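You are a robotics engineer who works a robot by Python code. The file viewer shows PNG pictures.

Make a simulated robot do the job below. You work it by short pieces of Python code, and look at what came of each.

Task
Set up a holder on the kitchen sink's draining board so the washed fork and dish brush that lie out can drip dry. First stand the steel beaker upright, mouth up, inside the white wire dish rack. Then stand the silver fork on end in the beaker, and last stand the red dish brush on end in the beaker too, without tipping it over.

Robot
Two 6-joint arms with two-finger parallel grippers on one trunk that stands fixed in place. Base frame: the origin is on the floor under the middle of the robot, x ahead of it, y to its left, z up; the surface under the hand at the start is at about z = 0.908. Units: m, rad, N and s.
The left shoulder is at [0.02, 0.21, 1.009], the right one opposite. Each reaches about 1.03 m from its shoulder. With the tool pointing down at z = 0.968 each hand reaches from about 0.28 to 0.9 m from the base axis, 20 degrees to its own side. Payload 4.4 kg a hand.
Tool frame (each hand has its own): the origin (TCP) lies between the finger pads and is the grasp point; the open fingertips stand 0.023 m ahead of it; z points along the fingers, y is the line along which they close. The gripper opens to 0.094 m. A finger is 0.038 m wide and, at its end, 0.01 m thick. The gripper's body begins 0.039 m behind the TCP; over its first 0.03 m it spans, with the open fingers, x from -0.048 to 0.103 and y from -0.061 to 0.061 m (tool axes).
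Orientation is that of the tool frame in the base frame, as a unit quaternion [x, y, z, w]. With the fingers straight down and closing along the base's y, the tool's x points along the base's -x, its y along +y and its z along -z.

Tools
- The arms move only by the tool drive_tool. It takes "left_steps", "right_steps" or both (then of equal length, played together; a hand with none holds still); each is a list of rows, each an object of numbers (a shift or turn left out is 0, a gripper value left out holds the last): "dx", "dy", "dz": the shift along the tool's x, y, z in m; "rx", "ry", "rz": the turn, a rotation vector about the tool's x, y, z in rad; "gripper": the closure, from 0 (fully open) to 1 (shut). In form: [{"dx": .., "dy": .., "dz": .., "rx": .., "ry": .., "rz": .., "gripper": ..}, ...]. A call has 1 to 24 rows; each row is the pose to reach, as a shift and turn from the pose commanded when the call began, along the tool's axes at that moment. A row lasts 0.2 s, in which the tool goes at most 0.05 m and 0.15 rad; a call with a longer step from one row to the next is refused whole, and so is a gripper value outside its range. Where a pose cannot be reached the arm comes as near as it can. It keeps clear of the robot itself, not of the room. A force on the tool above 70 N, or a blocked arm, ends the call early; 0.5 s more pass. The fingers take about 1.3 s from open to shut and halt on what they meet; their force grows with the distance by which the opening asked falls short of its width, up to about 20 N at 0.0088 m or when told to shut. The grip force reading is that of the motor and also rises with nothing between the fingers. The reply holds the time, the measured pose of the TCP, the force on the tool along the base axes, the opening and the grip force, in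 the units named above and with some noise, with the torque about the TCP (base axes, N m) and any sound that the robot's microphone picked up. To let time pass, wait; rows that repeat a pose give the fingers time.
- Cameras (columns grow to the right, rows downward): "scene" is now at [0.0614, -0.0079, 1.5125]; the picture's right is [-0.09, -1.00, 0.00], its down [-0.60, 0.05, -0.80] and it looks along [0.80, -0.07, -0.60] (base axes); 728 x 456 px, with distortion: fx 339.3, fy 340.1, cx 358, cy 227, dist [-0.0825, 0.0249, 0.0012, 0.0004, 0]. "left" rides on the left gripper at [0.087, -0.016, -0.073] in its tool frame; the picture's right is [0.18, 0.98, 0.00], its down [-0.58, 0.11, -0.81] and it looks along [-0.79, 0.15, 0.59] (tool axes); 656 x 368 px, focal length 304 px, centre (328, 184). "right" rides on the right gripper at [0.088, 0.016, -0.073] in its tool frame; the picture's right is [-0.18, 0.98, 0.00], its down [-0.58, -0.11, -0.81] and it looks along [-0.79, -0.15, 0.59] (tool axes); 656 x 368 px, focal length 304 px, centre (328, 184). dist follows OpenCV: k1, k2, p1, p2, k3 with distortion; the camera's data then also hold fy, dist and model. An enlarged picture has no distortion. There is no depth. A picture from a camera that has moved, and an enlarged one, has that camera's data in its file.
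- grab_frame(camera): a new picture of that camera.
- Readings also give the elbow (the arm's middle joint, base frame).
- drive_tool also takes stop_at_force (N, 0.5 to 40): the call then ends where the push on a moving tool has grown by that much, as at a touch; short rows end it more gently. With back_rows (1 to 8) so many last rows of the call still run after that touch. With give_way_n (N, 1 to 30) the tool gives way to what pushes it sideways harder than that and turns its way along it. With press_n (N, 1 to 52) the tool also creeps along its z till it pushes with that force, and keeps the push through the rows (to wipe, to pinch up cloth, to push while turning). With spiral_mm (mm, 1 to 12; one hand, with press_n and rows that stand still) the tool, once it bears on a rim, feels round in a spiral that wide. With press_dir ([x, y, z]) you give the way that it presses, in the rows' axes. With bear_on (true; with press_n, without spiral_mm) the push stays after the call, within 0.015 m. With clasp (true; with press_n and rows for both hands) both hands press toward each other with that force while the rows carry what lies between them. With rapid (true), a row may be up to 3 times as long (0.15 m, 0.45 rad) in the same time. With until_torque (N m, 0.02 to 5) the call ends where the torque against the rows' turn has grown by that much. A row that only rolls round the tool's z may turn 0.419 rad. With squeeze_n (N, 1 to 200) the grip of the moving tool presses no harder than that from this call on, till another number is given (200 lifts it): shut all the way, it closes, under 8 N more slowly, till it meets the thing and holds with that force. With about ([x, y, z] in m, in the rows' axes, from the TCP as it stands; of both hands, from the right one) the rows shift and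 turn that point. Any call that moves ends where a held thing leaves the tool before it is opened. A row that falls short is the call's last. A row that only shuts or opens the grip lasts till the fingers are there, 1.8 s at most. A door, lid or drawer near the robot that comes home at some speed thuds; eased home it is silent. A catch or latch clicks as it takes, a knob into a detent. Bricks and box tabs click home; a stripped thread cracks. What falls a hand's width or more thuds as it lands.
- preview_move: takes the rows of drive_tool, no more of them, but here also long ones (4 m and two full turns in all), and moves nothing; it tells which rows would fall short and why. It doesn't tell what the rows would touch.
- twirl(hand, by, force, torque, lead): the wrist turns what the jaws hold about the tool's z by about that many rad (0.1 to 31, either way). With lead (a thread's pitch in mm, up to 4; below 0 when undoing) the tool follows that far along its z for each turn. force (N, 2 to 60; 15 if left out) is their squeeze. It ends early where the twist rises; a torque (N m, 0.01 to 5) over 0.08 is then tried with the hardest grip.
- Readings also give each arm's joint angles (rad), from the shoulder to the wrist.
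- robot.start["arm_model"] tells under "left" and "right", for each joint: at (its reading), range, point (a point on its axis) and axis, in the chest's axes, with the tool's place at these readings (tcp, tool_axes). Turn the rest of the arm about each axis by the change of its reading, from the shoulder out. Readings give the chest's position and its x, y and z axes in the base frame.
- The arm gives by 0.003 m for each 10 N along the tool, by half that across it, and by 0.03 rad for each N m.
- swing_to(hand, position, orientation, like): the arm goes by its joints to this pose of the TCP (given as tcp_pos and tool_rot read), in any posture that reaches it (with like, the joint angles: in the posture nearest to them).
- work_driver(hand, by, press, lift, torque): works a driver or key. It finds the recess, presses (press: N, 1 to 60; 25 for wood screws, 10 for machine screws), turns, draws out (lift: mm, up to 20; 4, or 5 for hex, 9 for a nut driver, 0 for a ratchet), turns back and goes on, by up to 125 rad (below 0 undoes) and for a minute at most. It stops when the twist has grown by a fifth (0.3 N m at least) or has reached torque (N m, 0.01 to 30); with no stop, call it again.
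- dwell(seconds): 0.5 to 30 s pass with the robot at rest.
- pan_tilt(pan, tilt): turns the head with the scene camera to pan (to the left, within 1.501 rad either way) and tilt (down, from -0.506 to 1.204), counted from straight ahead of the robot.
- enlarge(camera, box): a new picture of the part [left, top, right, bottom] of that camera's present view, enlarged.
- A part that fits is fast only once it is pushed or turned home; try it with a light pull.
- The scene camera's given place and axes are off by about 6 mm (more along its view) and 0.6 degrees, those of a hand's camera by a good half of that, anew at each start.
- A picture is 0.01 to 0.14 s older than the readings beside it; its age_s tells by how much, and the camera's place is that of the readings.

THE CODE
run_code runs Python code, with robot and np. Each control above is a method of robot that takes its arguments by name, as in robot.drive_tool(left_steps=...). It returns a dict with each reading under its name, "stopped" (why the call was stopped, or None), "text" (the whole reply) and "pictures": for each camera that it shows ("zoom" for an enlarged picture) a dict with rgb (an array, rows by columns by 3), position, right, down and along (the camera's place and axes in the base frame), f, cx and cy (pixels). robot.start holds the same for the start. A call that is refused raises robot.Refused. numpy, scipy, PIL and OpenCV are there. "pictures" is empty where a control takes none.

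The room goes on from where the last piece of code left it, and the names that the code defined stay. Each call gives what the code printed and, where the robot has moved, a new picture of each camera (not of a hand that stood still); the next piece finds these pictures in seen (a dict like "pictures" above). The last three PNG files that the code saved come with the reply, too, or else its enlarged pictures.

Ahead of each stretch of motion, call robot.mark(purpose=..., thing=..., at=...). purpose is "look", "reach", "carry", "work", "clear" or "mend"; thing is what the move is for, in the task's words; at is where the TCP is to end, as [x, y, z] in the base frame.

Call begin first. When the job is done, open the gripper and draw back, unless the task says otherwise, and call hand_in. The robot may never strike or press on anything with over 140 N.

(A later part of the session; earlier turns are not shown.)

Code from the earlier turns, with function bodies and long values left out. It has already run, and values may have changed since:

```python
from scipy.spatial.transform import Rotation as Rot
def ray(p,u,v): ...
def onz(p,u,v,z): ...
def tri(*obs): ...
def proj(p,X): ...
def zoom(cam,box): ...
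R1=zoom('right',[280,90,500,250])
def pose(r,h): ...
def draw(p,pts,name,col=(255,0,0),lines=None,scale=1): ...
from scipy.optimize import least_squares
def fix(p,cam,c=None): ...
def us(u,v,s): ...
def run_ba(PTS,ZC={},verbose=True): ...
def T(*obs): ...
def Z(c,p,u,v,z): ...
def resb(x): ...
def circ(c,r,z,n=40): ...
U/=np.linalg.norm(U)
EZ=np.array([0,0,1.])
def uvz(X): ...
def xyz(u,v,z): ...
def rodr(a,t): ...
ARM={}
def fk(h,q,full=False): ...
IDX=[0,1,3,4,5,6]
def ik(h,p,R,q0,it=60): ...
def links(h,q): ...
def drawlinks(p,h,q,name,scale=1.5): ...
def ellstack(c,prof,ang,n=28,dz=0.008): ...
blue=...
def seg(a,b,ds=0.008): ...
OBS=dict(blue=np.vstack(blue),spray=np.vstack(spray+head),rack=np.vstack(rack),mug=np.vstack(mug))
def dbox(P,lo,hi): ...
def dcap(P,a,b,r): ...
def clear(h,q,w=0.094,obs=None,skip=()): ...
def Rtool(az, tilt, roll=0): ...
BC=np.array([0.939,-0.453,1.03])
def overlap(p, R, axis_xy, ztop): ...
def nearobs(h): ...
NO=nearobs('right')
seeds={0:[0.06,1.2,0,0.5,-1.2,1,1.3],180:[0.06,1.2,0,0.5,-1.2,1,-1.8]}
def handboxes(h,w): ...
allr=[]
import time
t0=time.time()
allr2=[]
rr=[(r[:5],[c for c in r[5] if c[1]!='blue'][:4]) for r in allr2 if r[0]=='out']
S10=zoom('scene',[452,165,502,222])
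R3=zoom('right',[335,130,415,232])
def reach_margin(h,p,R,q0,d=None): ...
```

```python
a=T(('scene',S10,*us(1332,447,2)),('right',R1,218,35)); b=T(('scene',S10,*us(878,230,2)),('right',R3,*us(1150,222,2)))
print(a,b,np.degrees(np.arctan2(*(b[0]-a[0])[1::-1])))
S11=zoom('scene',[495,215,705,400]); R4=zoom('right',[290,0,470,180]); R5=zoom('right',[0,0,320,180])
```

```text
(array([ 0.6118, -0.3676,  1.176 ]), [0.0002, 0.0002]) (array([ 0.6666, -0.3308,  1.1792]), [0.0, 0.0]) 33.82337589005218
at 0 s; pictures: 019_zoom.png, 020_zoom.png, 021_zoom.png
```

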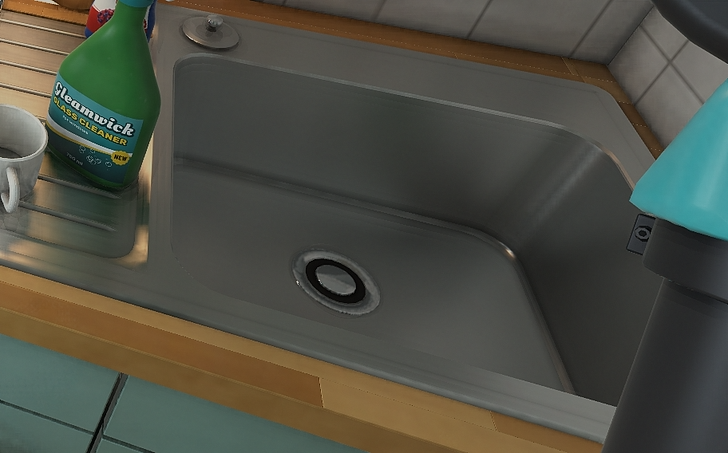

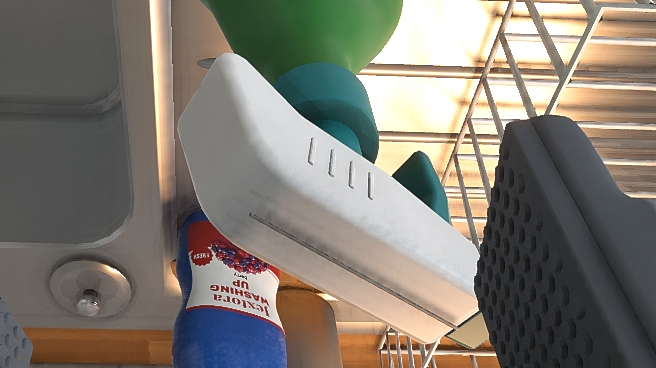

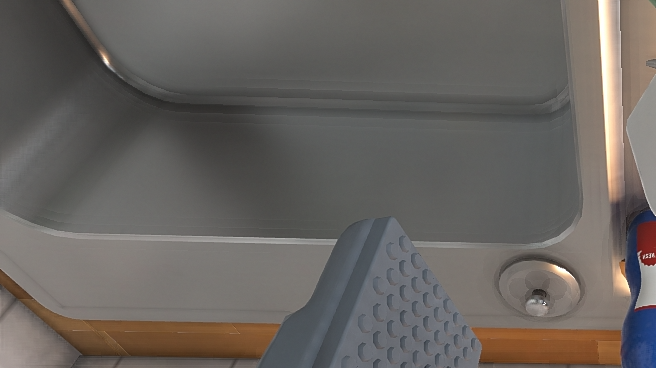

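```python
for n,(u,v) in dict(BL=(178,58),FL=(175,258),B2=(400,96),BR=(590,140),F2=(400,335),FR=(612,407)).items(): print(n,uvz(Z('scene',S11,u,v,0.910)))
print('back edge R',uvz(Z('right',R5,500,246,0.910)),uvz(Z('right',R5,100,237,0.910)),'left edge',uvz(Z('right',R5,572,50,0.910)))
def onu(c,p,uu,vv,u):
    o,d=ray(fix(p,c),uu,vv); return uvz(o+d*(u-o@U)/(d@U))
for u in (0.94,0.96,0.98):
    print(u,onu('scene',S11,350,200,u),onu('right',R5,350,102,u))
for z in (0.72,0.75,0.78): print('drain',uvz(Z('scene',S11,336,281,z)), np.linalg.norm(Z('scene',S11,294,268,z)-Z('scene',S11,380,298,z)))
# collar: fit a vertical cylinder to its silhouettes
def hd(c,p,u,v,xy):
    o,d=ray(fix(p,c),u,v); d2=d[:2]/np.linalg.norm(d[:2]); r=xy-o[:2]; return d2[0]*r[1]-d2[1]*r[0]
sil=[('scene',S10,*us(913,730,2)),('scene',S10,*us(1180,740,2)),('right',R4,274,85),('right',R4,378,130)]
s=least_squares(lambda x:[abs(hd(c,p,u,v,x[:2]))-x[2] for c,p,u,v in sil],[0.632,-0.355,0.02]); print('collar',s.x,s.fun)
for z in (1.176,1.179):
    a=Z('right',R4,250,214,z); b=Z('right',R4,455,328,z); print(a,b,np.degrees(np.arctan2(*(b-a)[1::-1])), Z('right',R4,426,345,z-0.002),Z('right',R4,470,345,z-0.005))
```

```text
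BL [ 0.9419 -0.127   0.91  ]
FL [ 0.6169 -0.1264  0.91  ]
B2 [ 0.9574 -0.3704  0.91  ]
BR [ 0.947  -0.5491  0.91  ]
F2 [ 0.6004 -0.3061  0.91  ]
FR [ 0.588  -0.4486  0.91  ]
back edge R [ 0.9638 -0.1919  0.91  ] [ 0.9647 -0.502   0.91  ] left edge [ 0.8076 -0.1205  0.91  ]
0.94 [ 0.94   -0.3732  0.7498] [ 0.94   -0.3477  0.7506]
0.96 [ 0.96   -0.3821  0.7324] [ 0.96   -0.3652  0.717 ]
0.98 [ 0.98   -0.3911  0.715 ] [ 0.98   -0.3827  0.6834]
drain [ 0.8249 -0.3528  0.72  ] 0.09007825532043033
drain [ 0.796  -0.3387  0.75  ] 0.08667337824916431
drain [ 0.7672 -0.3245  0.78  ] 0.08326850117789836
collar [ 0.6282 -0.3505  0.0145] [ 0.0012  0.002  -0.0019 -0.0012]
[ 0.6115 -0.3674  1.176 ] [ 0.6702 -0.3312  1.176 ] 31.680250040521912 [ 0.6771 -0.3397  1.174 ] [ 0.6865 -0.328   1.171 ]
[ 0.6092 -0.3666  1.179 ] [ 0.6663 -0.3314  1.179 ] 31.680250040521873 [ 0.6731 -0.3396  1.177 ] [ 0.6823 -0.3282  1.174 ]
at 0 s; pictures: none, as the robot has not moved
```

```python
from scipy.spatial.transform import Slerp
from scipy.interpolate import PchipInterpolator
CMD={h:(ARM[h]['tcp'].copy(),ARM[h]['R'].copy()) for h in ARM}
Q={h:np.array(robot.start[h+'_joint angles']) for h in ARM}
GR={'left':0.0,'right':0.0}
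LAST=robot.start
def ang(R1,R2): return np.linalg.norm(Rot.from_matrix(R1.T@R2).as_rotvec())
def path(h,wps,v=0.036,w=0.12,start=None,blend=0.25,ease=(1.5,2.0)):
    """wps: (p,R[,closure]); returns rows (p,R,g) on a smoothed path with eased ends"""
    p0,R0=CMD[h] if start is None else start[:2]
    g0=GR[h] if start is None or len(start)<3 else start[2]
    P=[np.array(p0)];Rs=[R0];G=[g0]
    for wp in wps:
        P.append(np.array(wp[0],float));Rs.append(wp[1]);G.append(wp[2] if len(wp)>2 and wp[2] is not None else G[-1])
    s=[0]
    for i in range(1,len(P)): s.append(s[-1]+max(np.linalg.norm(P[i]-P[i-1])/v,ang(Rs[i-1],Rs[i])/w,0.05))
    s=np.array(s); sl=Slerp(s,Rot.from_matrix(np.array(Rs))); P=np.array(P)
    n=int(np.ceil(s[-1]+ease[0]/2+ease[1]/2)); t=np.linspace(0,n,n*50+1)
    vel=np.minimum(1,np.minimum(t/max(ease[0],1e-6),(n-t)/max(ease[1],1e-6))); c=np.cumsum(vel); c=c/c[-1]*s[-1]
    out=[]
    for k in range(1,n+1):
        x=min(c[k*50],s[-1]); b=min(blend*4,x,s[-1]-x); xs=np.linspace(x-b,x+b,9)
        p=np.stack([np.interp(xs,s,P[:,j]) for j in range(3)],1).mean(0)
        R=sl(np.clip(xs,0,s[-1])).mean().as_matrix()
        out.append((p,R,float(np.interp(x,s,G))))
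    return out
def check(h,rows,q0=None,skip=(),held=None,obs=None,verbose=True,every=1):
    q=np.array(Q[h] if q0 is None else q0,float); worst={}; obs=OBS if obs is None else obs
    for i,(p,R,g) in enumerate(rows):
        q2,e=ik(h,p,R,q); dq=np.abs(q2-q).max(); q=q2
        c=clear(h,q,w=max(0.094*(1-g),0.0),skip=skip,obs=obs)
        if held is not None:
            from scipy.spatial import cKDTree
            tr=cKDTree(held@R.T+p)
            for on,P in obs.items():
                if on not in skip: c.append((round(float(tr.query(P,distance_upper_bound=0.3)[0].min()),4),on,'held'))
            c.sort()
        if verbose and (i%every==0 or i==len(rows)-1 or e>1e-3): print(i,p.round(3),'g%.2f'%g,'ERR%.4f'%e if e>5e-4 else '',q[IDX].round(2),'dq%.2f'%dq,c[:2])
        for d,on,n in c: 
            if d<worst.get(on,(9,))[0]: worst[on]=(d,n,i)
    print('worst',worst); return q
def torows(h,rows):
    p0,R0=CMD[h]; out=[]
    for p,R,g in rows:
        d=R0.T@(p-p0); r=Rot.from_matrix(R0.T@R).as_rotvec()
        out.append(dict(dx=float(d[0]),dy=float(d[1]),dz=float(d[2]),rx=float(r[0]),ry=float(r[1]),rz=float(r[2]),gripper=float(np.clip(g,0,1))))
    return out
def report(r,h):
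    p,R=pose(r,h); Q[h]=np.array(r[h+'_joint angles'])
    print(h,'t',r['time_s'],'stopped',r['stopped'],'pos',p,'err',p-CMD[h][0],'rot err',(R*Rot.from_matrix(CMD[h][1]).inv()).as_rotvec(),'F',r[h+'_ft_force'],'T',r[h+'_ft_torque'],'w',r[h+'_width'],'gf',r[h+'_grasp_force'],'q',Q[h][IDX])
    for l in r['text'].split('\n'):
        if not l.startswith(('left_','right_','time_s','chest','head')): print('   |',l)
def drive(h,rows,**kw):
    global LAST
    k=int(np.ceil(len(rows)/24)); m=int(np.ceil(len(rows)/k))
    for i in range(0,len(rows),m):
        ch=rows[i:i+m]
        r=robot.drive_tool(**{h+'_steps':torows(h,ch)},**kw); LAST=r
        GR[h]=ch[-1][2]
        if r['stopped']:
            p,R=pose(r,h); CMD[h]=(p,R.as_matrix()); report(r,h); return r
        CMD[h]=(ch[-1][0].copy(),ch[-1][1].copy()); report(r,h)
    return r
def grip(h,g,n=1,**kw): return drive(h,[(CMD[h][0],CMD[h][1],g)]*n,**kw)
def wd(w): return 1-w/0.094
o,d=ray(fix(S10,'scene'),*us(1047,735,2)); a=np.array([0.6105,-0.367]); dr=np.array([np.cos(np.radians(31.7)),np.sin(np.radians(31.7))])
t=np.linalg.solve(np.stack([d[:2],-dr],1),a-o[:2]); NECK=a+dr*t[1]; print('neck',NECK)
Rsp=Rtool(31.7,14,0); Psp=np.r_[NECK+dr*0.001,1.168]
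rowsA=path('right',[(Psp+np.array([-0.009,-0.006,0.046]),Rsp,wd(0.07)),(Psp,Rsp,wd(0.06))],v=0.025,blend=0.15)
qs=check('right',rowsA)
PARK=xyz(0.715,-0.225,1.168-0.155)
rowsB=path('right',[(Psp+EZ*0.025,Rsp),(np.r_[PARK[:2],1.19],Rsp),(PARK+EZ*0.02,Rsp)],start=(Psp,Rsp,wd(0.026)),v=0.03)
qs2=check('right',rowsB,q0=qs,skip=('spray',),held=(OBS['spray']-Psp)@Rsp,every=2)
```

```text
neck [ 0.6321 -0.3536]
0 [ 0.604 -0.369  1.219] g0.01  [-0.08  0.36  1.4  -0.35  1.41  0.34] dq0.04 [(-0.0191, 'cup', 'wrist'), (-0.0151, 'cup', 'hand')]
1 [ 0.607 -0.368  1.219] g0.04  [-0.08  0.35  1.41 -0.35  1.37  0.24] dq0.10 [(-0.0166, 'cup', 'wrist'), (-0.0125, 'cup', 'hand')]
2 [ 0.609 -0.366  1.218] g0.08  [-0.08  0.35  1.42 -0.34  1.34  0.13] dq0.11 [(-0.0143, 'cup', 'wrist'), (-0.01, 'cup', 'hand')]
3 [ 0.612 -0.365  1.217] g0.11  [-0.08  0.34  1.43 -0.33  1.3   0.02] dq0.11 [(-0.0121, 'cup', 'wrist'), (-0.0077, 'cup', 'hand')]
4 [ 0.615 -0.363  1.216] g0.15  [-0.08  0.34  1.44 -0.32  1.27 -0.09] dq0.11 [(-0.01, 'cup', 'wrist'), (-0.006, 'cup', 'hand')]
5 [ 0.618 -0.362  1.216] g0.19  [-0.07  0.33  1.44 -0.3   1.23 -0.21] dq0.12 [(-0.0085, 'cup', 'wrist'), (-0.0045, 'cup', 'hand')]
6 [ 0.621 -0.361  1.215] g0.22  [-0.07  0.33  1.44 -0.27  1.21 -0.33] dq0.12 [(-0.0072, 'cup', 'wrist'), (-0.0033, 'cup', 'hand')]
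7 [ 0.624 -0.359  1.21 ] g0.26  [-0.06  0.33  1.45 -0.25  1.18 -0.43] dq0.10 [(-0.0035, 'cup', 'wrist'), (-0.0002, 'cup', 'hand')]
8 [ 0.629 -0.356  1.191] g0.31  [-0.05  0.34  1.48 -0.25  1.13 -0.45] dq0.05 [(0.0102, 'cup', 'wrist'), (0.012, 'spray', 'f2')]
9 [ 0.632 -0.354  1.174] g0.35  [-0.05  0.36  1.51 -0.25  1.09 -0.45] dq0.04 [(0.0099, 'spray', 'f2'), (0.01, 'spray', 'f2b')]
10 [ 0.633 -0.353  1.168] g0.36  [-0.04  0.36  1.52 -0.26  1.08 -0.44] dq0.01 [(0.0092, 'spray', 'f2'), (0.0092, 'spray', 'f2b')]
worst {'cup': (-0.0191, 'wrist', 0), 'spray': (0.0092, 'f2', 10), 'rack': (0.1583, 'f1', 10), 'mug': (0.1562, 'f1', 10), 'blue': (0.1592, 'f2', 10), 'wall': (0.3661, 'hand', 10)}
0 [ 0.633 -0.353  1.177] g0.72  [-0.05  0.36  1.5  -0.25  1.1  -0.44] dq0.02 [(0.0097, 'cup', 'wrist'), (0.0143, 'cup', 'hand')]
2 [ 0.615 -0.386  1.192] g0.72  [-0.01  0.32  1.49 -0.24  1.14 -0.5 ] dq0.04 [(0.0097, 'cup', 'wrist'), (0.0124, 'cup', 'hand')]
4 [ 0.588 -0.435  1.191] g0.72  [ 0.08  0.27  1.51 -0.22  1.14 -0.6 ] dq0.05 [(0.012, 'cup', 'wrist'), (0.0145, 'cup', 'hand')]
6 [ 0.561 -0.484  1.191] g0.72  [ 0.17  0.24  1.51 -0.19  1.16 -0.7 ] dq0.05 [(0.0144, 'cup', 'wrist'), (0.0166, 'cup', 'hand')]
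8 [ 0.543 -0.516  1.17 ] g0.72  [ 0.25  0.23  1.54 -0.17  1.12 -0.78] dq0.03 [(0.0221, 'cup', 'wrist'), (0.0247, 'cup', 'hand')]
10 [ 0.542 -0.517  1.116] g0.72  [ 0.28  0.26  1.64 -0.18  0.99 -0.8 ] dq0.07 [(0.0552, 'cup', 'wrist'), (0.0573, 'cup', 'hand')]
12 [ 0.542 -0.517  1.061] g0.72  [ 0.32  0.3   1.72 -0.18  0.86 -0.81] dq0.06 [(0.0992, 'cup', 'wrist'), (0.1048, 'cup', 'hand')]
14 [ 0.542 -0.517  1.033] g0.72  [ 0.34  0.33  1.75 -0.19  0.8  -0.81] dq0.02 [(0.1227, 'cup', 'wrist'), (0.1294, 'cup', 'fore')]
worst {'cup': (0.0082, 'wrist', 1), 'mug': (0.0369, 'held', 0), 'rack': (0.0751, 'held', 0), 'blue': (0.1452, 'held', 1), 'wall': (0.3661, 'hand', 0)}
at 0 s; pictures: none, as the robot has not moved
```

```python
rowsA=path('right',[(np.array([0.604,-0.365,1.218]),Rtool(8,8,0),wd(0.082)),(Psp+np.array([-0.009,-0.006,0.044]),Rsp,wd(0.07)),(Psp,Rsp,wd(0.06))],v=0.025,blend=0.15)
check('right',rowsA,verbose=False)
robot.mark(purpose='reach',thing='glass cleaner bottle that blocks the way to the steel beaker',at=Psp.tolist())
r=drive('right',rowsA)
```

```text
worst {'cup': (-0.0182, 'wrist', 0), 'spray': (0.0092, 'f2', 10), 'rack': (0.1583, 'f1', 10), 'mug': (0.1562, 'f1', 10), 'blue': (0.1592, 'f2', 10), 'wall': (0.3661, 'hand', 10)}
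right t 2.9 stopped None pos [ 0.6329 -0.3539  1.1681] err [-0.0001 -0.0008  0.0001] rot err [ 0.0023  0.0053 -0.0016] F [-0.4, 0.7, 0.1] T [-0.01, 0.0, 0.0] w 0.06 gf 0.0 q [-0.044  0.361  1.513 -0.251  1.082 -0.447]
   | right joints allow a turn about the tool's z of: [3.316, -2.443]
at 3 s; pictures: scene, right
```

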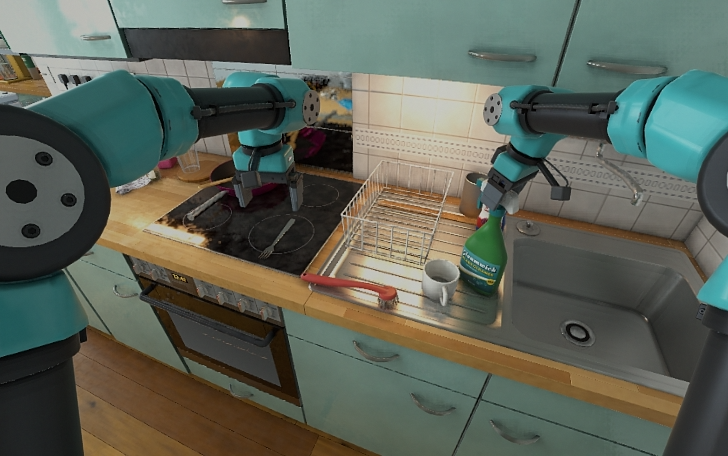

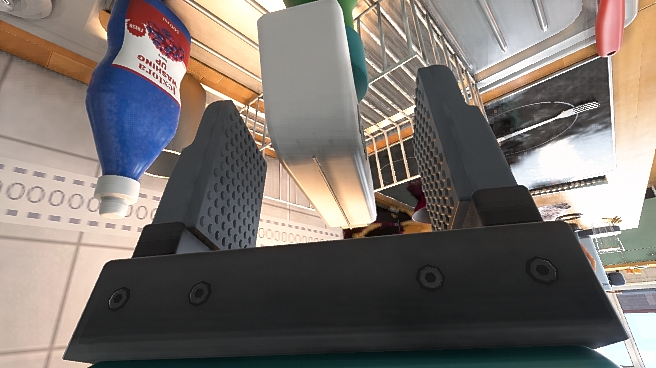

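```python
P1=dict(seen)
p,R=CMD['right']
for uv in [(314,157),(350,226)]:
    X=Z('right',seen['right'],*uv,1.178); print(X,(X-p)@R)
S12=zoom('scene',[455,150,545,240])
draw(fix(S12,'scene'),[p+R@np.array([sx*0.018,sy*0.03,0.023]) for sx in(-1,1) for sy in (-1,1)],'a.png')
```

```text
[ 0.6073 -0.3712  1.178 ] [ 0.028  -0.0019 -0.0173]
[ 0.6664 -0.3337  1.178 ] [-0.0399 -0.0011 -0.0004]
at 3 s; pictures: a.png
```

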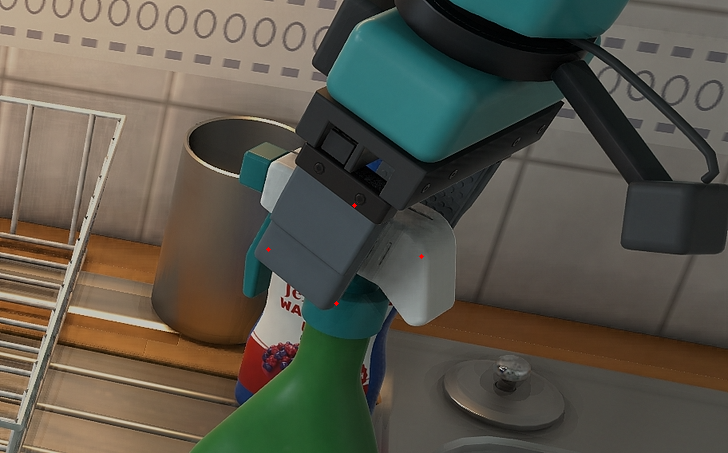

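```python
r=grip('right',1.0)
Pg_sp=CMD['right'][0].copy()
robot.mark(purpose='carry',thing='glass cleaner bottle, aside into the sink basin',at=PARK.tolist())
if r['right_width']>0.015:
    r=drive('right',path('right',[(Psp+EZ*0.024,Rsp)],v=0.012,ease=(1,1)))
```

```text
right t 3.9 stopped None pos [ 0.6328 -0.354   1.1681] err [-0.0002 -0.0009  0.0001] rot err [-0.001   0.0023 -0.0022] F [-0.3, -0.5, 0.5] T [-0.03, -0.05, -0.09] w 0.024 gf 19.9 q [-0.044  0.36   1.515 -0.255  1.08  -0.443]
   | right joints allow a turn about the tool's z of: [3.316, -2.443]
right t 4.9 stopped None pos [ 0.6336 -0.3536  1.1905] err [ 0.0006 -0.0005 -0.0015] rot err [ 0.0009  0.0029 -0.0019] F [-0.8, 0.2, -0.5] T [0.01, -0.01, 0.01] w 0.0284 gf 0.2 q [-0.058  0.354  1.466 -0.248  1.138 -0.447]
   | right joints allow a turn about the tool's z of: [3.316, -2.443]
at 5 s; pictures: scene, right
```

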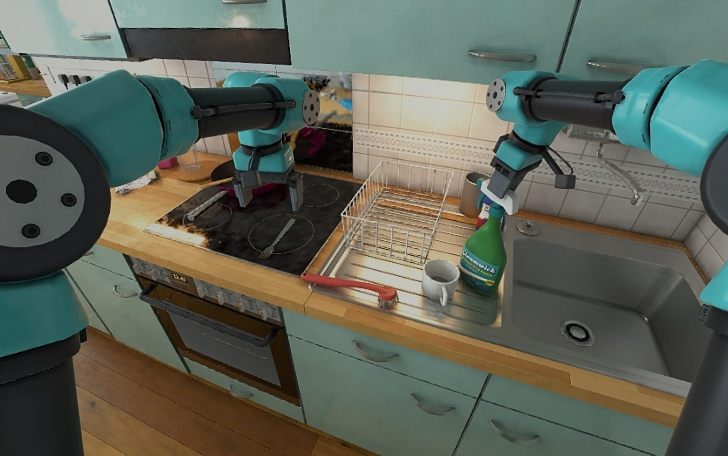

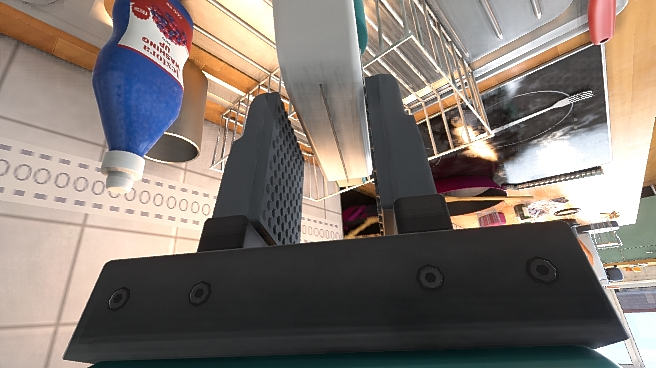

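```python
print(GR); print(r['text'])
test=path('right',[(Psp+EZ*0.024,Rsp)],v=0.012,ease=(1,1),start=(Psp,Rsp))
print([(t[0],t[2]) for t in test]); print(torows('right',test))
S13=zoom('scene',[455,150,545,240]); S14=zoom('scene',[420,200,540,310])
```

```text
{'left': 0.0, 'right': 1.0}
time_s: 4.9
left_tcp_pos: [0.637, 0.1117, 1.1855]
left_tool_rot: [0.117, 0.993, 0.0, 0.0]
left_ft_force: [-0.3, -0.1, 0.1]
left_ft_torque: [0.01, -0.02, 0.01]
left_width: 0.0936
left_grasp_force: 0.0
left_joint angles: [-0.436, 0.557, 0.0, 1.389, -0.323, 1.36, 0.297]
left_elbow: [0.2763, 0.2242, 1.4018]
right_tcp_pos: [0.6336, -0.3536, 1.1905]
right_tool_rot: [-0.27, 0.955, 0.034, 0.116]
right_ft_force: [-0.8, 0.2, -0.5]
right_ft_torque: [0.01, -0.01, 0.01]
right_width: 0.0284
right_grasp_force: 0.2
right_joint angles: [-0.058, 0.354, 0.0, 1.466, -0.248, 1.138, -0.447]
right_elbow: [0.221, -0.3452, 1.4123]
right joints allow a turn about the tool's z of: [3.316, -2.443]
chest position: [0.0017, -0.0002, 1.0093]
chest axes: [[1.0, 0.0, 0.0], [0.0, 1.0, 0.0], [0.0, 0.0, 1.0]]
head pan, tilt: [-0.086, 0.641]
[(array([ 0.633 , -0.3531,  1.1721]), 1.0), (array([ 0.633 , -0.3531,  1.1801]), 1.0), (array([ 0.633 , -0.3531,  1.1881]), 1.0), (array([ 0.633 , -0.3531,  1.192 ]), 1.0)]
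[{'dx': 0.004819084160345368, 'dy': 5.528910662633262e-19, 'dz': 0.019328290867417795, 'rx': 1.8540155141161936e-17, 'ry': 0.0, 'rz': -1.6786703665982155e-18, 'gripper': 1.0}, {'dx': 0.002883708995548077, 'dy': 3.308464613383009e-19, 'dz': 0.01156592505721003, 'rx': 1.8540155141161936e-17, 'ry': 0.0, 'rz': -1.6786703665982155e-18, 'gripper': 1.0}, {'dx': 0.0009483338307506793, 'dy': 1.0880185641326322e-19, 'dz': 0.003803559247001833, 'rx': 1.8540155141161936e-17, 'ry': 0.0, 'rz': -1.6786703665982155e-18, 'gripper': 1.0}, {'dx': 0.0, 'dy': 0.0, 'dz': 0.0, 'rx': 1.8540155141161936e-17, 'ry': 0.0, 'rz': -1.6786703665982155e-18, 'gripper': 1.0}]
at 5 s; pictures: 028_zoom.png, 029_zoom.png
```

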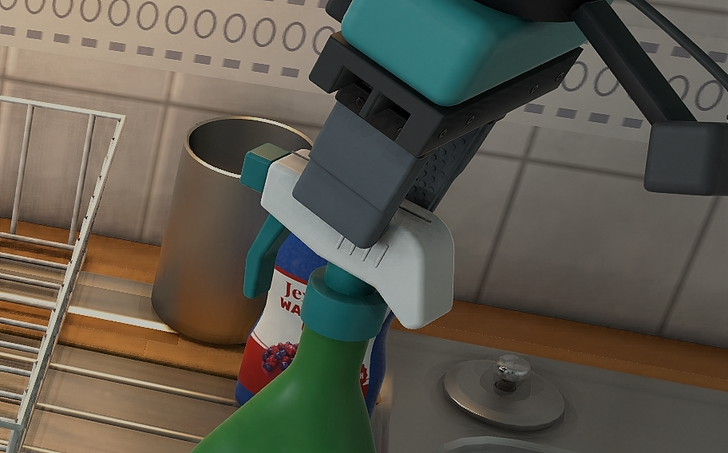

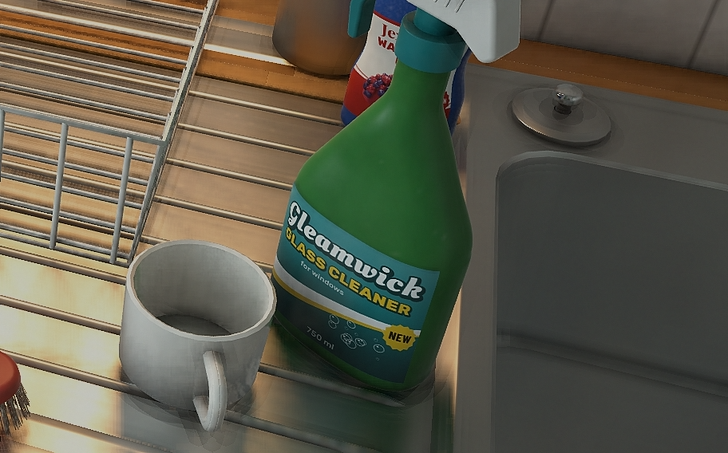

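```python
r=robot.grab_frame(camera='right'); print(r['text']); print(r.keys())
R6=zoom('right',[200,40,460,250])
```

```text
taken
dict_keys(['stopped', 'text', 'taken', 'pictures'])
at 5 s; pictures: 031_zoom.png
```

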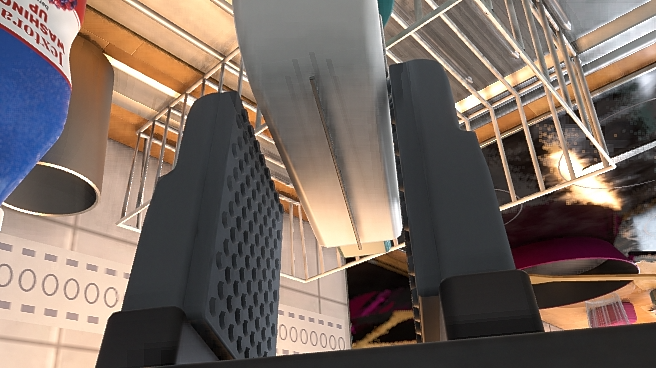

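```python
Psp2=Psp+Rsp@np.array([0,-0.001,0])
robot.mark(purpose='mend',thing='glass cleaner bottle: grip again after the grip came open',at=Psp2.tolist())
rows=[(CMD['right'][0],Rsp,wd(0.042))]+path('right',[(Psp2,Rsp,wd(0.042))],start=(CMD['right'][0],Rsp,wd(0.042)),v=0.012,ease=(1,1))
rows+= [(Psp2,Rsp,1.0)]*2
r=drive('right',rows)
```

```text
right t 7.9 stopped None pos [ 0.6324 -0.3535  1.167 ] err [-0.0011  0.0005 -0.001 ] rot err [ 0.0042  0.0059 -0.0014] F [-1.2, 0.7, -0.4] T [0.13, 0.12, 0.04] w 0.0239 gf 20.0 q [-0.042  0.361  1.51  -0.246  1.086 -0.45 ]
   | right joints allow a turn about the tool's z of: [3.316, -2.443]
at 8 s; pictures: scene, right
```

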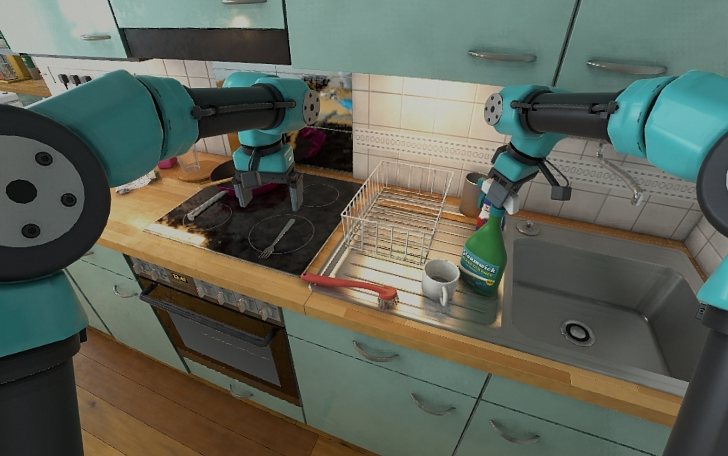

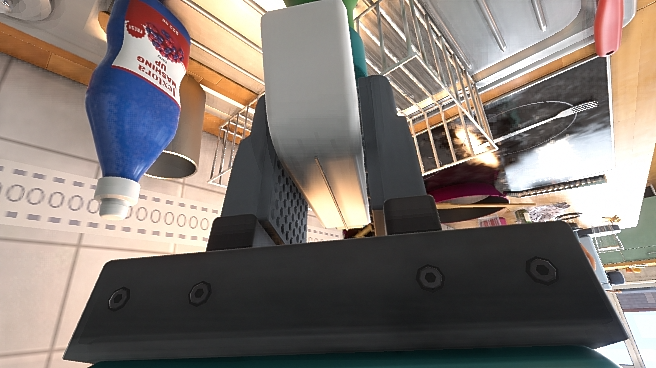

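```python
def torows(h,rows):
    p0,R0=CMD[h]; out=[]; gl=GR[h]
    for p,R,g in rows:
        d=R0.T@(p-p0); r=Rot.from_matrix(R0.T@R).as_rotvec()
        o=dict(dx=float(d[0]),dy=float(d[1]),dz=float(d[2]),rx=float(r[0]),ry=float(r[1]),rz=float(r[2]))
        if abs(g-gl)>1e-6: o['gripper']=float(np.clip(g,0,1)); gl=g
        out.append(o)
    return out
robot.mark(purpose='carry',thing='glass cleaner bottle, aside into the sink basin',at=PARK.tolist())
r=drive('right',path('right',[(Psp2+EZ*0.022,Rsp)],v=0.012,ease=(1,1)))
```

```text
right t 8.8 stopped None pos [ 0.6335 -0.3543  1.1907] err [-0.     -0.0003  0.0007] rot err [ 0.0001 -0.0015 -0.0023] F [0.3, -0.5, -7.0] T [0.01, -0.03, -0.01] w 0.0239 gf 19.8 q [-0.056  0.354  1.47  -0.25   1.131 -0.447]
   | right joints allow a turn about the tool's z of: [3.316, -2.443]
at 9 s; pictures: scene, right
```

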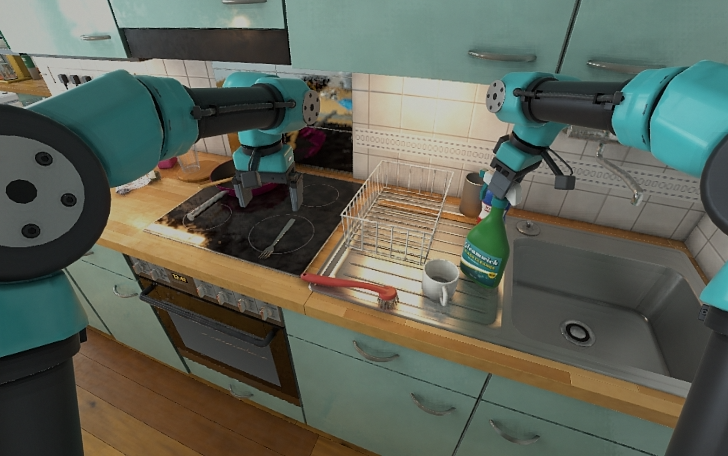

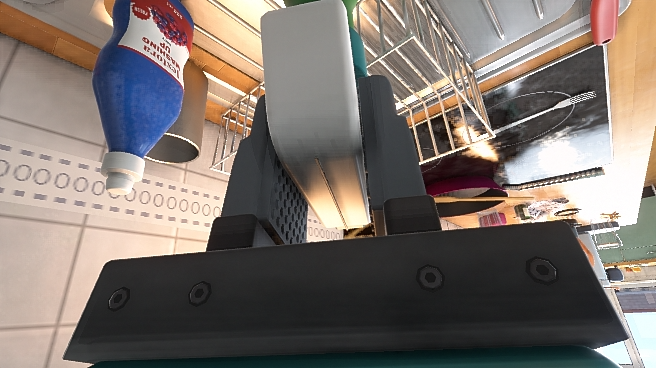

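```python
P2=dict(seen)
rows=path('right',[(np.r_[PARK[:2],1.19],Rsp),(np.r_[PARK[:2],1.045],Rsp)],v=0.03,blend=0.3,ease=(3,3))
check('right',rows,skip=('spray',),held=(OBS['spray']-Psp)@Rsp,verbose=False)
print(uvz(np.array([x[0] for x in rows])))
r=drive('right',rows)
```

```text
worst {'cup': (0.0071, 'wrist', 0), 'mug': (0.0414, 'held', 0), 'rack': (0.0806, 'held', 0), 'blue': (0.1445, 'held', 1), 'wall': (0.3654, 'hand', 0)}
[[ 0.7244 -0.0428  1.19  ]
 [ 0.7237 -0.0567  1.19  ]
 [ 0.7225 -0.0799  1.19  ]
 [ 0.7211 -0.1075  1.19  ]
 [ 0.7197 -0.1351  1.19  ]
 [ 0.7182 -0.1628  1.19  ]
 [ 0.7168 -0.1903  1.1898]
 [ 0.7157 -0.2112  1.1831]
 [ 0.7151 -0.2226  1.1669]
 [ 0.715  -0.225   1.1416]
 [ 0.715  -0.225   1.1139]
 [ 0.715  -0.225   1.0862]
 [ 0.715  -0.225   1.0633]
 [ 0.715  -0.225   1.0495]
 [ 0.715  -0.225   1.045 ]]
right t 12.2 stopped None pos [ 0.5425 -0.5178  1.0446] err [ 0.0001 -0.0004 -0.0004] rot err [ 0.0023 -0.0029 -0.0002] F [0.3, 0.4, -7.4] T [0.01, -0.01, -0.01] w 0.0239 gf 20.5 q [ 0.328  0.314  1.74  -0.183  0.826 -0.812]
   | right joints allow a turn about the tool's z of: [3.84, -2.094]
at 12 s; pictures: scene, right
```

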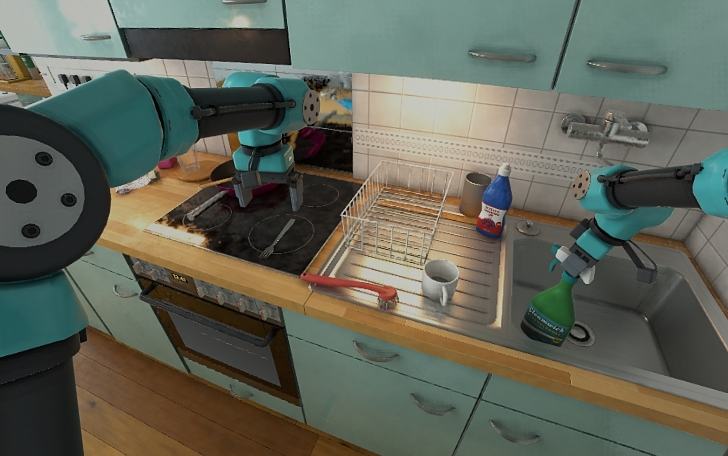

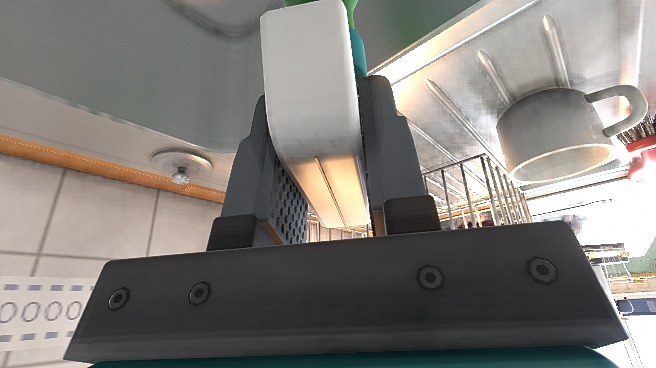

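```python
p=CMD['right'][0]
rows=[(p-EZ*0.005*k,Rsp,1.0) for k in range(1,13)]
r=drive('right',rows,stop_at_force=5)
```

```text
right t 14.8 stopped stopped in row 11 (right hand): the force on the tool changed by as much as was asked; the commanded pose now lies on the row's line, as far along as the tool got pos [ 0.5416 -0.5164  1.0004] err [0. 0. 0.] rot err [ 0. -0.  0.] F [0.4, 0.4, -6.3] T [-0.01, 0.03, -0.05] w 0.0239 gf 21.0 q [ 0.354  0.361  1.787 -0.192  0.73  -0.817]
   | right joints allow a turn about the tool's z of: [3.84, -2.094]
   | stopped in row 11 (right hand): the force on the tool changed by as much as was asked; the commanded pose now lies on the row's line, as far along as the tool got
at 15 s; pictures: scene, right
```

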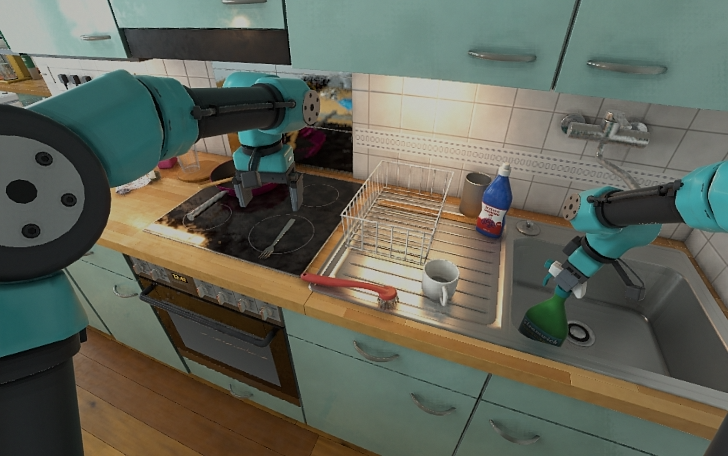

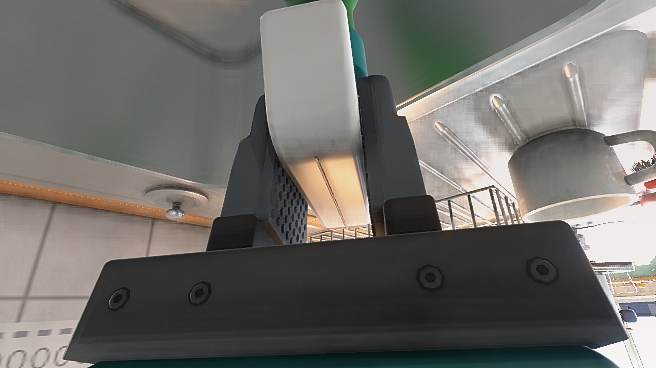

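```python
CMD['right']=(np.r_[PARK[:2],1.0004],Rsp)
r=drive('right',[(np.r_[PARK[:2],0.9982],Rsp,1.0)])
S15=zoom('scene',[450,155,530,245])
draw(fix(S15,'scene'),None,'a.png',lines=[circ([0.941,-0.452],0.0405,1.031),circ([0.941,-0.452],0.0405,0.912)]+blue[::3],scale=2)
```

```text
right t 15.2 stopped None pos [ 0.5418 -0.5163  1.0003] err [-0.0006  0.0011  0.0021] rot err [ 0.002  -0.001  -0.0021] F [0.3, -0.3, -3.1] T [0.03, 0.11, -0.01] w 0.0239 gf 20.4 q [ 0.354  0.361  1.787 -0.194  0.73  -0.817]
   | right joints allow a turn about the tool's z of: [3.84, -2.094]
at 15 s; pictures: scene, a.png
```

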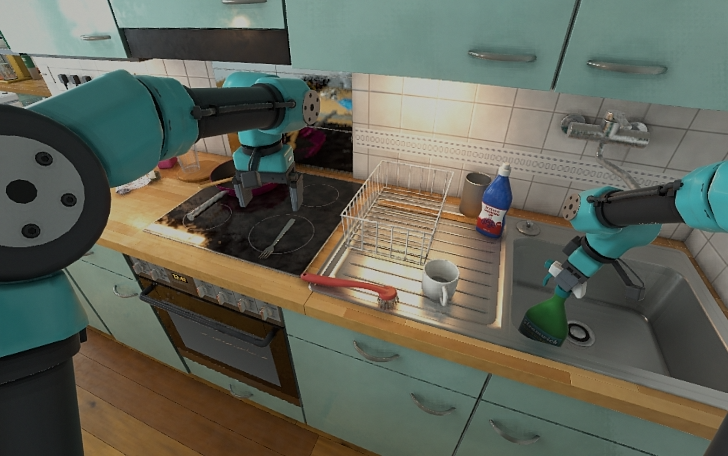

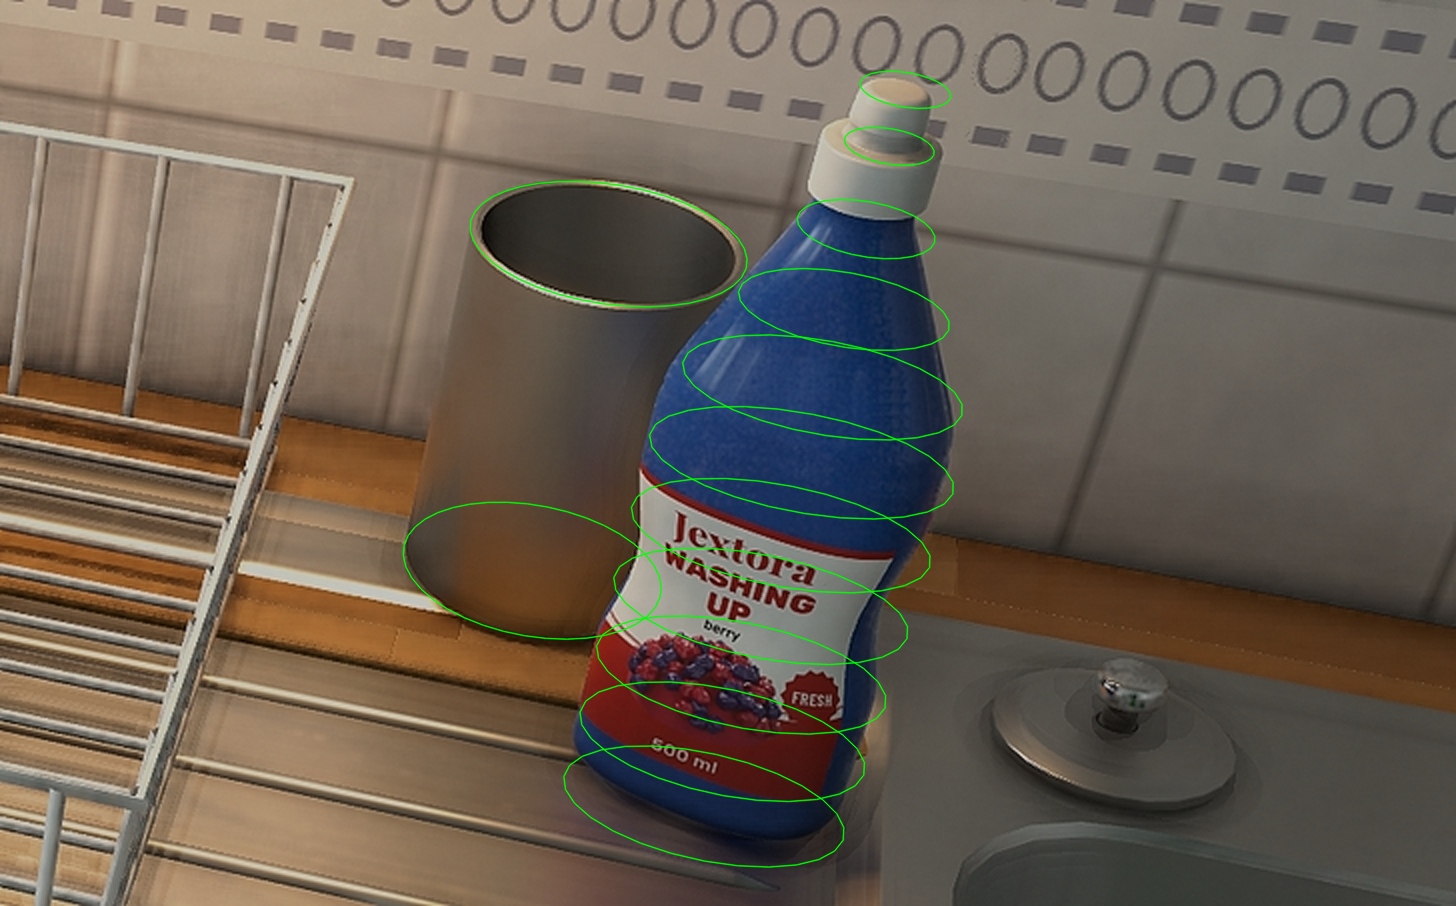

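```python
a=T(('scene',S15,*us(896,93,2)),('right',P1['right'],113,211),('right',P2['right'],119,188)); print('cap top',a)
a2=T(('scene',S15,*us(876,168,2)),('right',P1['right'],118,189),('right',P2['right'],124,165),('right',R1,197,311)); print('collar',a2)
BLc=(a[0][:2]+a2[0][:2])/2
blue=ellstack(BLc,[(0.905,0.04,0.028),(1.035,0.04,0.028),(1.055,0.035,0.027),(1.10,0.016,0.016),(1.12,0.016,0.016),(1.122,0.011,0.011),(1.137,0.011,0.011)],np.radians(64))
OBS['blue']=np.vstack(blue)
SPRAY0=OBS['spray'].copy(); OBS['spray']=SPRAY0+np.r_[PARK[:2],1.0]-Psp2
OBS['tap']=np.vstack([seg(xyz(1.05,-0.23,1.21),xyz(1.05,-0.42,1.21)),seg(xyz(1.05,-0.33,1.15),xyz(0.88,-0.36,1.12))])
BC=np.array([0.941,-0.452,1.031])
NO={k:OBS[k] for k in('blue','rack','wall','mug')}
for mode in('pinch','out'):
 for az in ((-25,-30,-35,-40) if mode=='pinch' else (-45,-50,-55,-60)):
  for tilt in (50,55,60):
    R=Rtool(az,tilt,180); n=np.array([-np.sin(np.radians(az)),np.cos(np.radians(az)),0]); f=np.array([n[1],-n[0],0])
    p=BC+EZ*0.002-f*0.001+n*0.032 if mode=='pinch' else BC+EZ*0.002-f*0.008
    q,e=ik('right',p,R,seeds[180])
    print(mode,az,tilt,round(e,4),round(reach_margin('right',p,R,seeds[180]),3),q[IDX].round(2),clear('right',q,w=0.036 if mode=='pinch' else 0.094,obs=NO)[:4])
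```

```text
cap top (array([ 0.8409, -0.4709,  1.1258]), [0.0009, 0.0007, 0.0003])
collar (array([ 0.8361, -0.4689,  1.1059]), [0.0013, 0.0011, 0.0007, 0.0022])
pinch -25 50 0.0 0.014 [ 0.08  1.08  0.76 -1.04  0.58 -2.25] [(-0.0008, 'blue', 'body'), (0.0017, 'blue', 'rail'), (0.0147, 'rack', 'f2b'), (0.0161, 'rack', 'body')]
pinch -25 55 0.0 0.026 [ 0.1   1.04  0.91 -1.35  0.47 -1.94] [(-0.0022, 'blue', 'body'), (0.0009, 'blue', 'rail'), (0.0097, 'rack', 'body'), (0.0143, 'rack', 'rail')]
pinch -25 60 0.0 0.038 [ 0.14  1.01  1.   -1.69  0.42 -1.62] [(-0.0034, 'blue', 'body'), (0.0009, 'blue', 'rail'), (0.0041, 'rack', 'body'), (0.0101, 'rack', 'rail')]
pinch -30 50 0.0 0.01 [ 0.07  1.12  0.69 -1.07  0.65 -2.18] [(0.0051, 'blue', 'body'), (0.0064, 'blue', 'rail'), (0.0136, 'rack', 'f2b'), (0.0159, 'rack', 'body')]
pinch -30 55 0.0 0.022 [ 0.09  1.07  0.85 -1.35  0.56 -1.9 ] [(0.0038, 'blue', 'rail'), (0.0039, 'blue', 'body'), (0.0093, 'rack', 'body'), (0.0136, 'rack', 'f2b')]
pinch -30 60 0.0 0.032 [ 0.12  1.04  0.94 -1.64  0.51 -1.62] [(0.0026, 'blue', 'rail'), (0.0034, 'rack', 'body'), (0.0039, 'blue', 'body'), (0.0044, 'rack', 'wrist')]
pinch -35 50 0.0 0.002 [ 0.06  1.18  0.56 -1.06  0.75 -2.16] [(0.0108, 'blue', 'rail'), (0.0113, 'blue', 'body'), (0.0131, 'rack', 'f2b'), (0.0158, 'rack', 'body')]
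pinch -35 55 0.0 0.014 [ 0.08  1.11  0.77 -1.33  0.64 -1.88] [(0.0085, 'blue', 'rail'), (0.0091, 'rack', 'body'), (0.011, 'blue', 'body'), (0.0127, 'rack', 'wrist')]
pinch -35 60 0.0 0.024 [ 0.1   1.08  0.87 -1.59  0.6  -1.63] [(-0.0043, 'rack', 'wrist'), (0.0026, 'rack', 'body'), (0.0068, 'blue', 'rail'), (0.008, 'rack', 'fore')]
pinch -40 50 0.0105 -0.004 [ 0.04  1.29  0.33 -1.01  0.88 -2.21] [(0.0124, 'rack', 'f2b'), (0.0135, 'blue', 'rail'), (0.0149, 'rack', 'body'), (0.016, 'rack', 'f2')]
pinch -40 55 0.0 0.006 [ 0.06  1.17  0.64 -1.29  0.74 -1.9 ] [(0.0093, 'rack', 'body'), (0.0123, 'rack', 'f2b'), (0.014, 'blue', 'rail'), (0.0148, 'rack', 'rail')]
pinch -40 60 0.0 0.016 [ 0.08  1.13  0.78 -1.53  0.69 -1.66] [(-0.0065, 'rack', 'wrist'), (0.0027, 'rack', 'body'), (0.0058, 'rack', 'fore'), (0.0108, 'rack', 'rail')]
out -45 50 0.0 0.012 [ 0.07  1.12  0.72 -1.22  0.82 -1.88] [(-0.0088, 'blue', 'rail'), (-0.0046, 'blue', 'f1b'), (-0.0021, 'blue', 'body'), (0.0119, 'blue', 'f1')]
out -45 55 0.0 0.022 [ 0.09  1.08  0.84 -1.43  0.77 -1.68] [(-0.0107, 'blue', 'rail'), (-0.0045, 'blue', 'f1b'), (-0.0021, 'blue', 'body'), (0.0099, 'rack', 'body')]
out -45 60 0.0 0.03 [ 0.11  1.05  0.93 -1.62  0.75 -1.5 ] [(-0.0113, 'blue', 'rail'), (-0.0058, 'blue', 'f1b'), (-0.0032, 'blue', 'body'), (-0.0016, 'rack', 'wrist')]
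out -50 50 0.0 0.004 [ 0.06  1.18  0.58 -1.19  0.92 -1.89] [(-0.0057, 'blue', 'rail'), (-0.0045, 'blue', 'f1b'), (0.0038, 'blue', 'body'), (0.0092, 'blue', 'f1')]
out -50 55 0.0 0.014 [ 0.08  1.12  0.75 -1.39  0.86 -1.69] [(-0.006, 'blue', 'rail'), (-0.0035, 'blue', 'f1b'), (0.003, 'blue', 'body'), (0.0091, 'rack', 'body')]
out -50 60 0.0 0.022 [ 0.09  1.1   0.84 -1.57  0.84 -1.52] [(-0.0071, 'blue', 'rail'), (-0.0067, 'rack', 'wrist'), (-0.006, 'blue', 'f1b'), (0.0019, 'blue', 'body')]
out -55 50 0.0045 -0.004 [ 0.04  1.39  0.13 -1.08  1.1  -2.08] [(-0.0071, 'blue', 'f1b'), (-0.0047, 'blue', 'rail'), (0.0011, 'blue', 'f1'), (0.0072, 'blue', 'body')]
out -55 55 0.0 0.004 [ 0.06  1.2   0.6  -1.34  0.96 -1.72] [(-0.0026, 'blue', 'rail'), (-0.0022, 'blue', 'f1b'), (0.0086, 'blue', 'f1'), (0.0094, 'rack', 'body')]
out -55 60 0.0 0.012 [ 0.07  1.15  0.73 -1.52  0.93 -1.55] [(-0.0039, 'blue', 'f1b'), (-0.0038, 'rack', 'wrist'), (-0.0026, 'blue', 'rail'), (0.0029, 'rack', 'body')]
out -60 50 0.0164 -0.014 [ 0.04  1.23  0.5  -1.2   1.07 -1.79] [(-0.0072, 'blue', 'f1b'), (-0.004, 'blue', 'rail'), (-0.002, 'blue', 'f1'), (0.0114, 'blue', 'body')]
out -60 55 0.0123 -0.006 [ 0.05  1.28  0.42 -1.29  1.06 -1.77] [(-0.0033, 'blue', 'f1b'), (0.0, 'blue', 'rail'), (0.0039, 'blue', 'f1'), (0.0084, 'rack', 'body')]
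out -60 60 0.0 0.002 [ 0.06  1.25  0.52 -1.44  1.03 -1.64] [(-0.0003, 'blue', 'f1b'), (0.0011, 'blue', 'rail'), (0.0032, 'rack', 'body'), (0.0073, 'rack', 'wrist')]
at 15 s; pictures: none, as the robot has not moved
```

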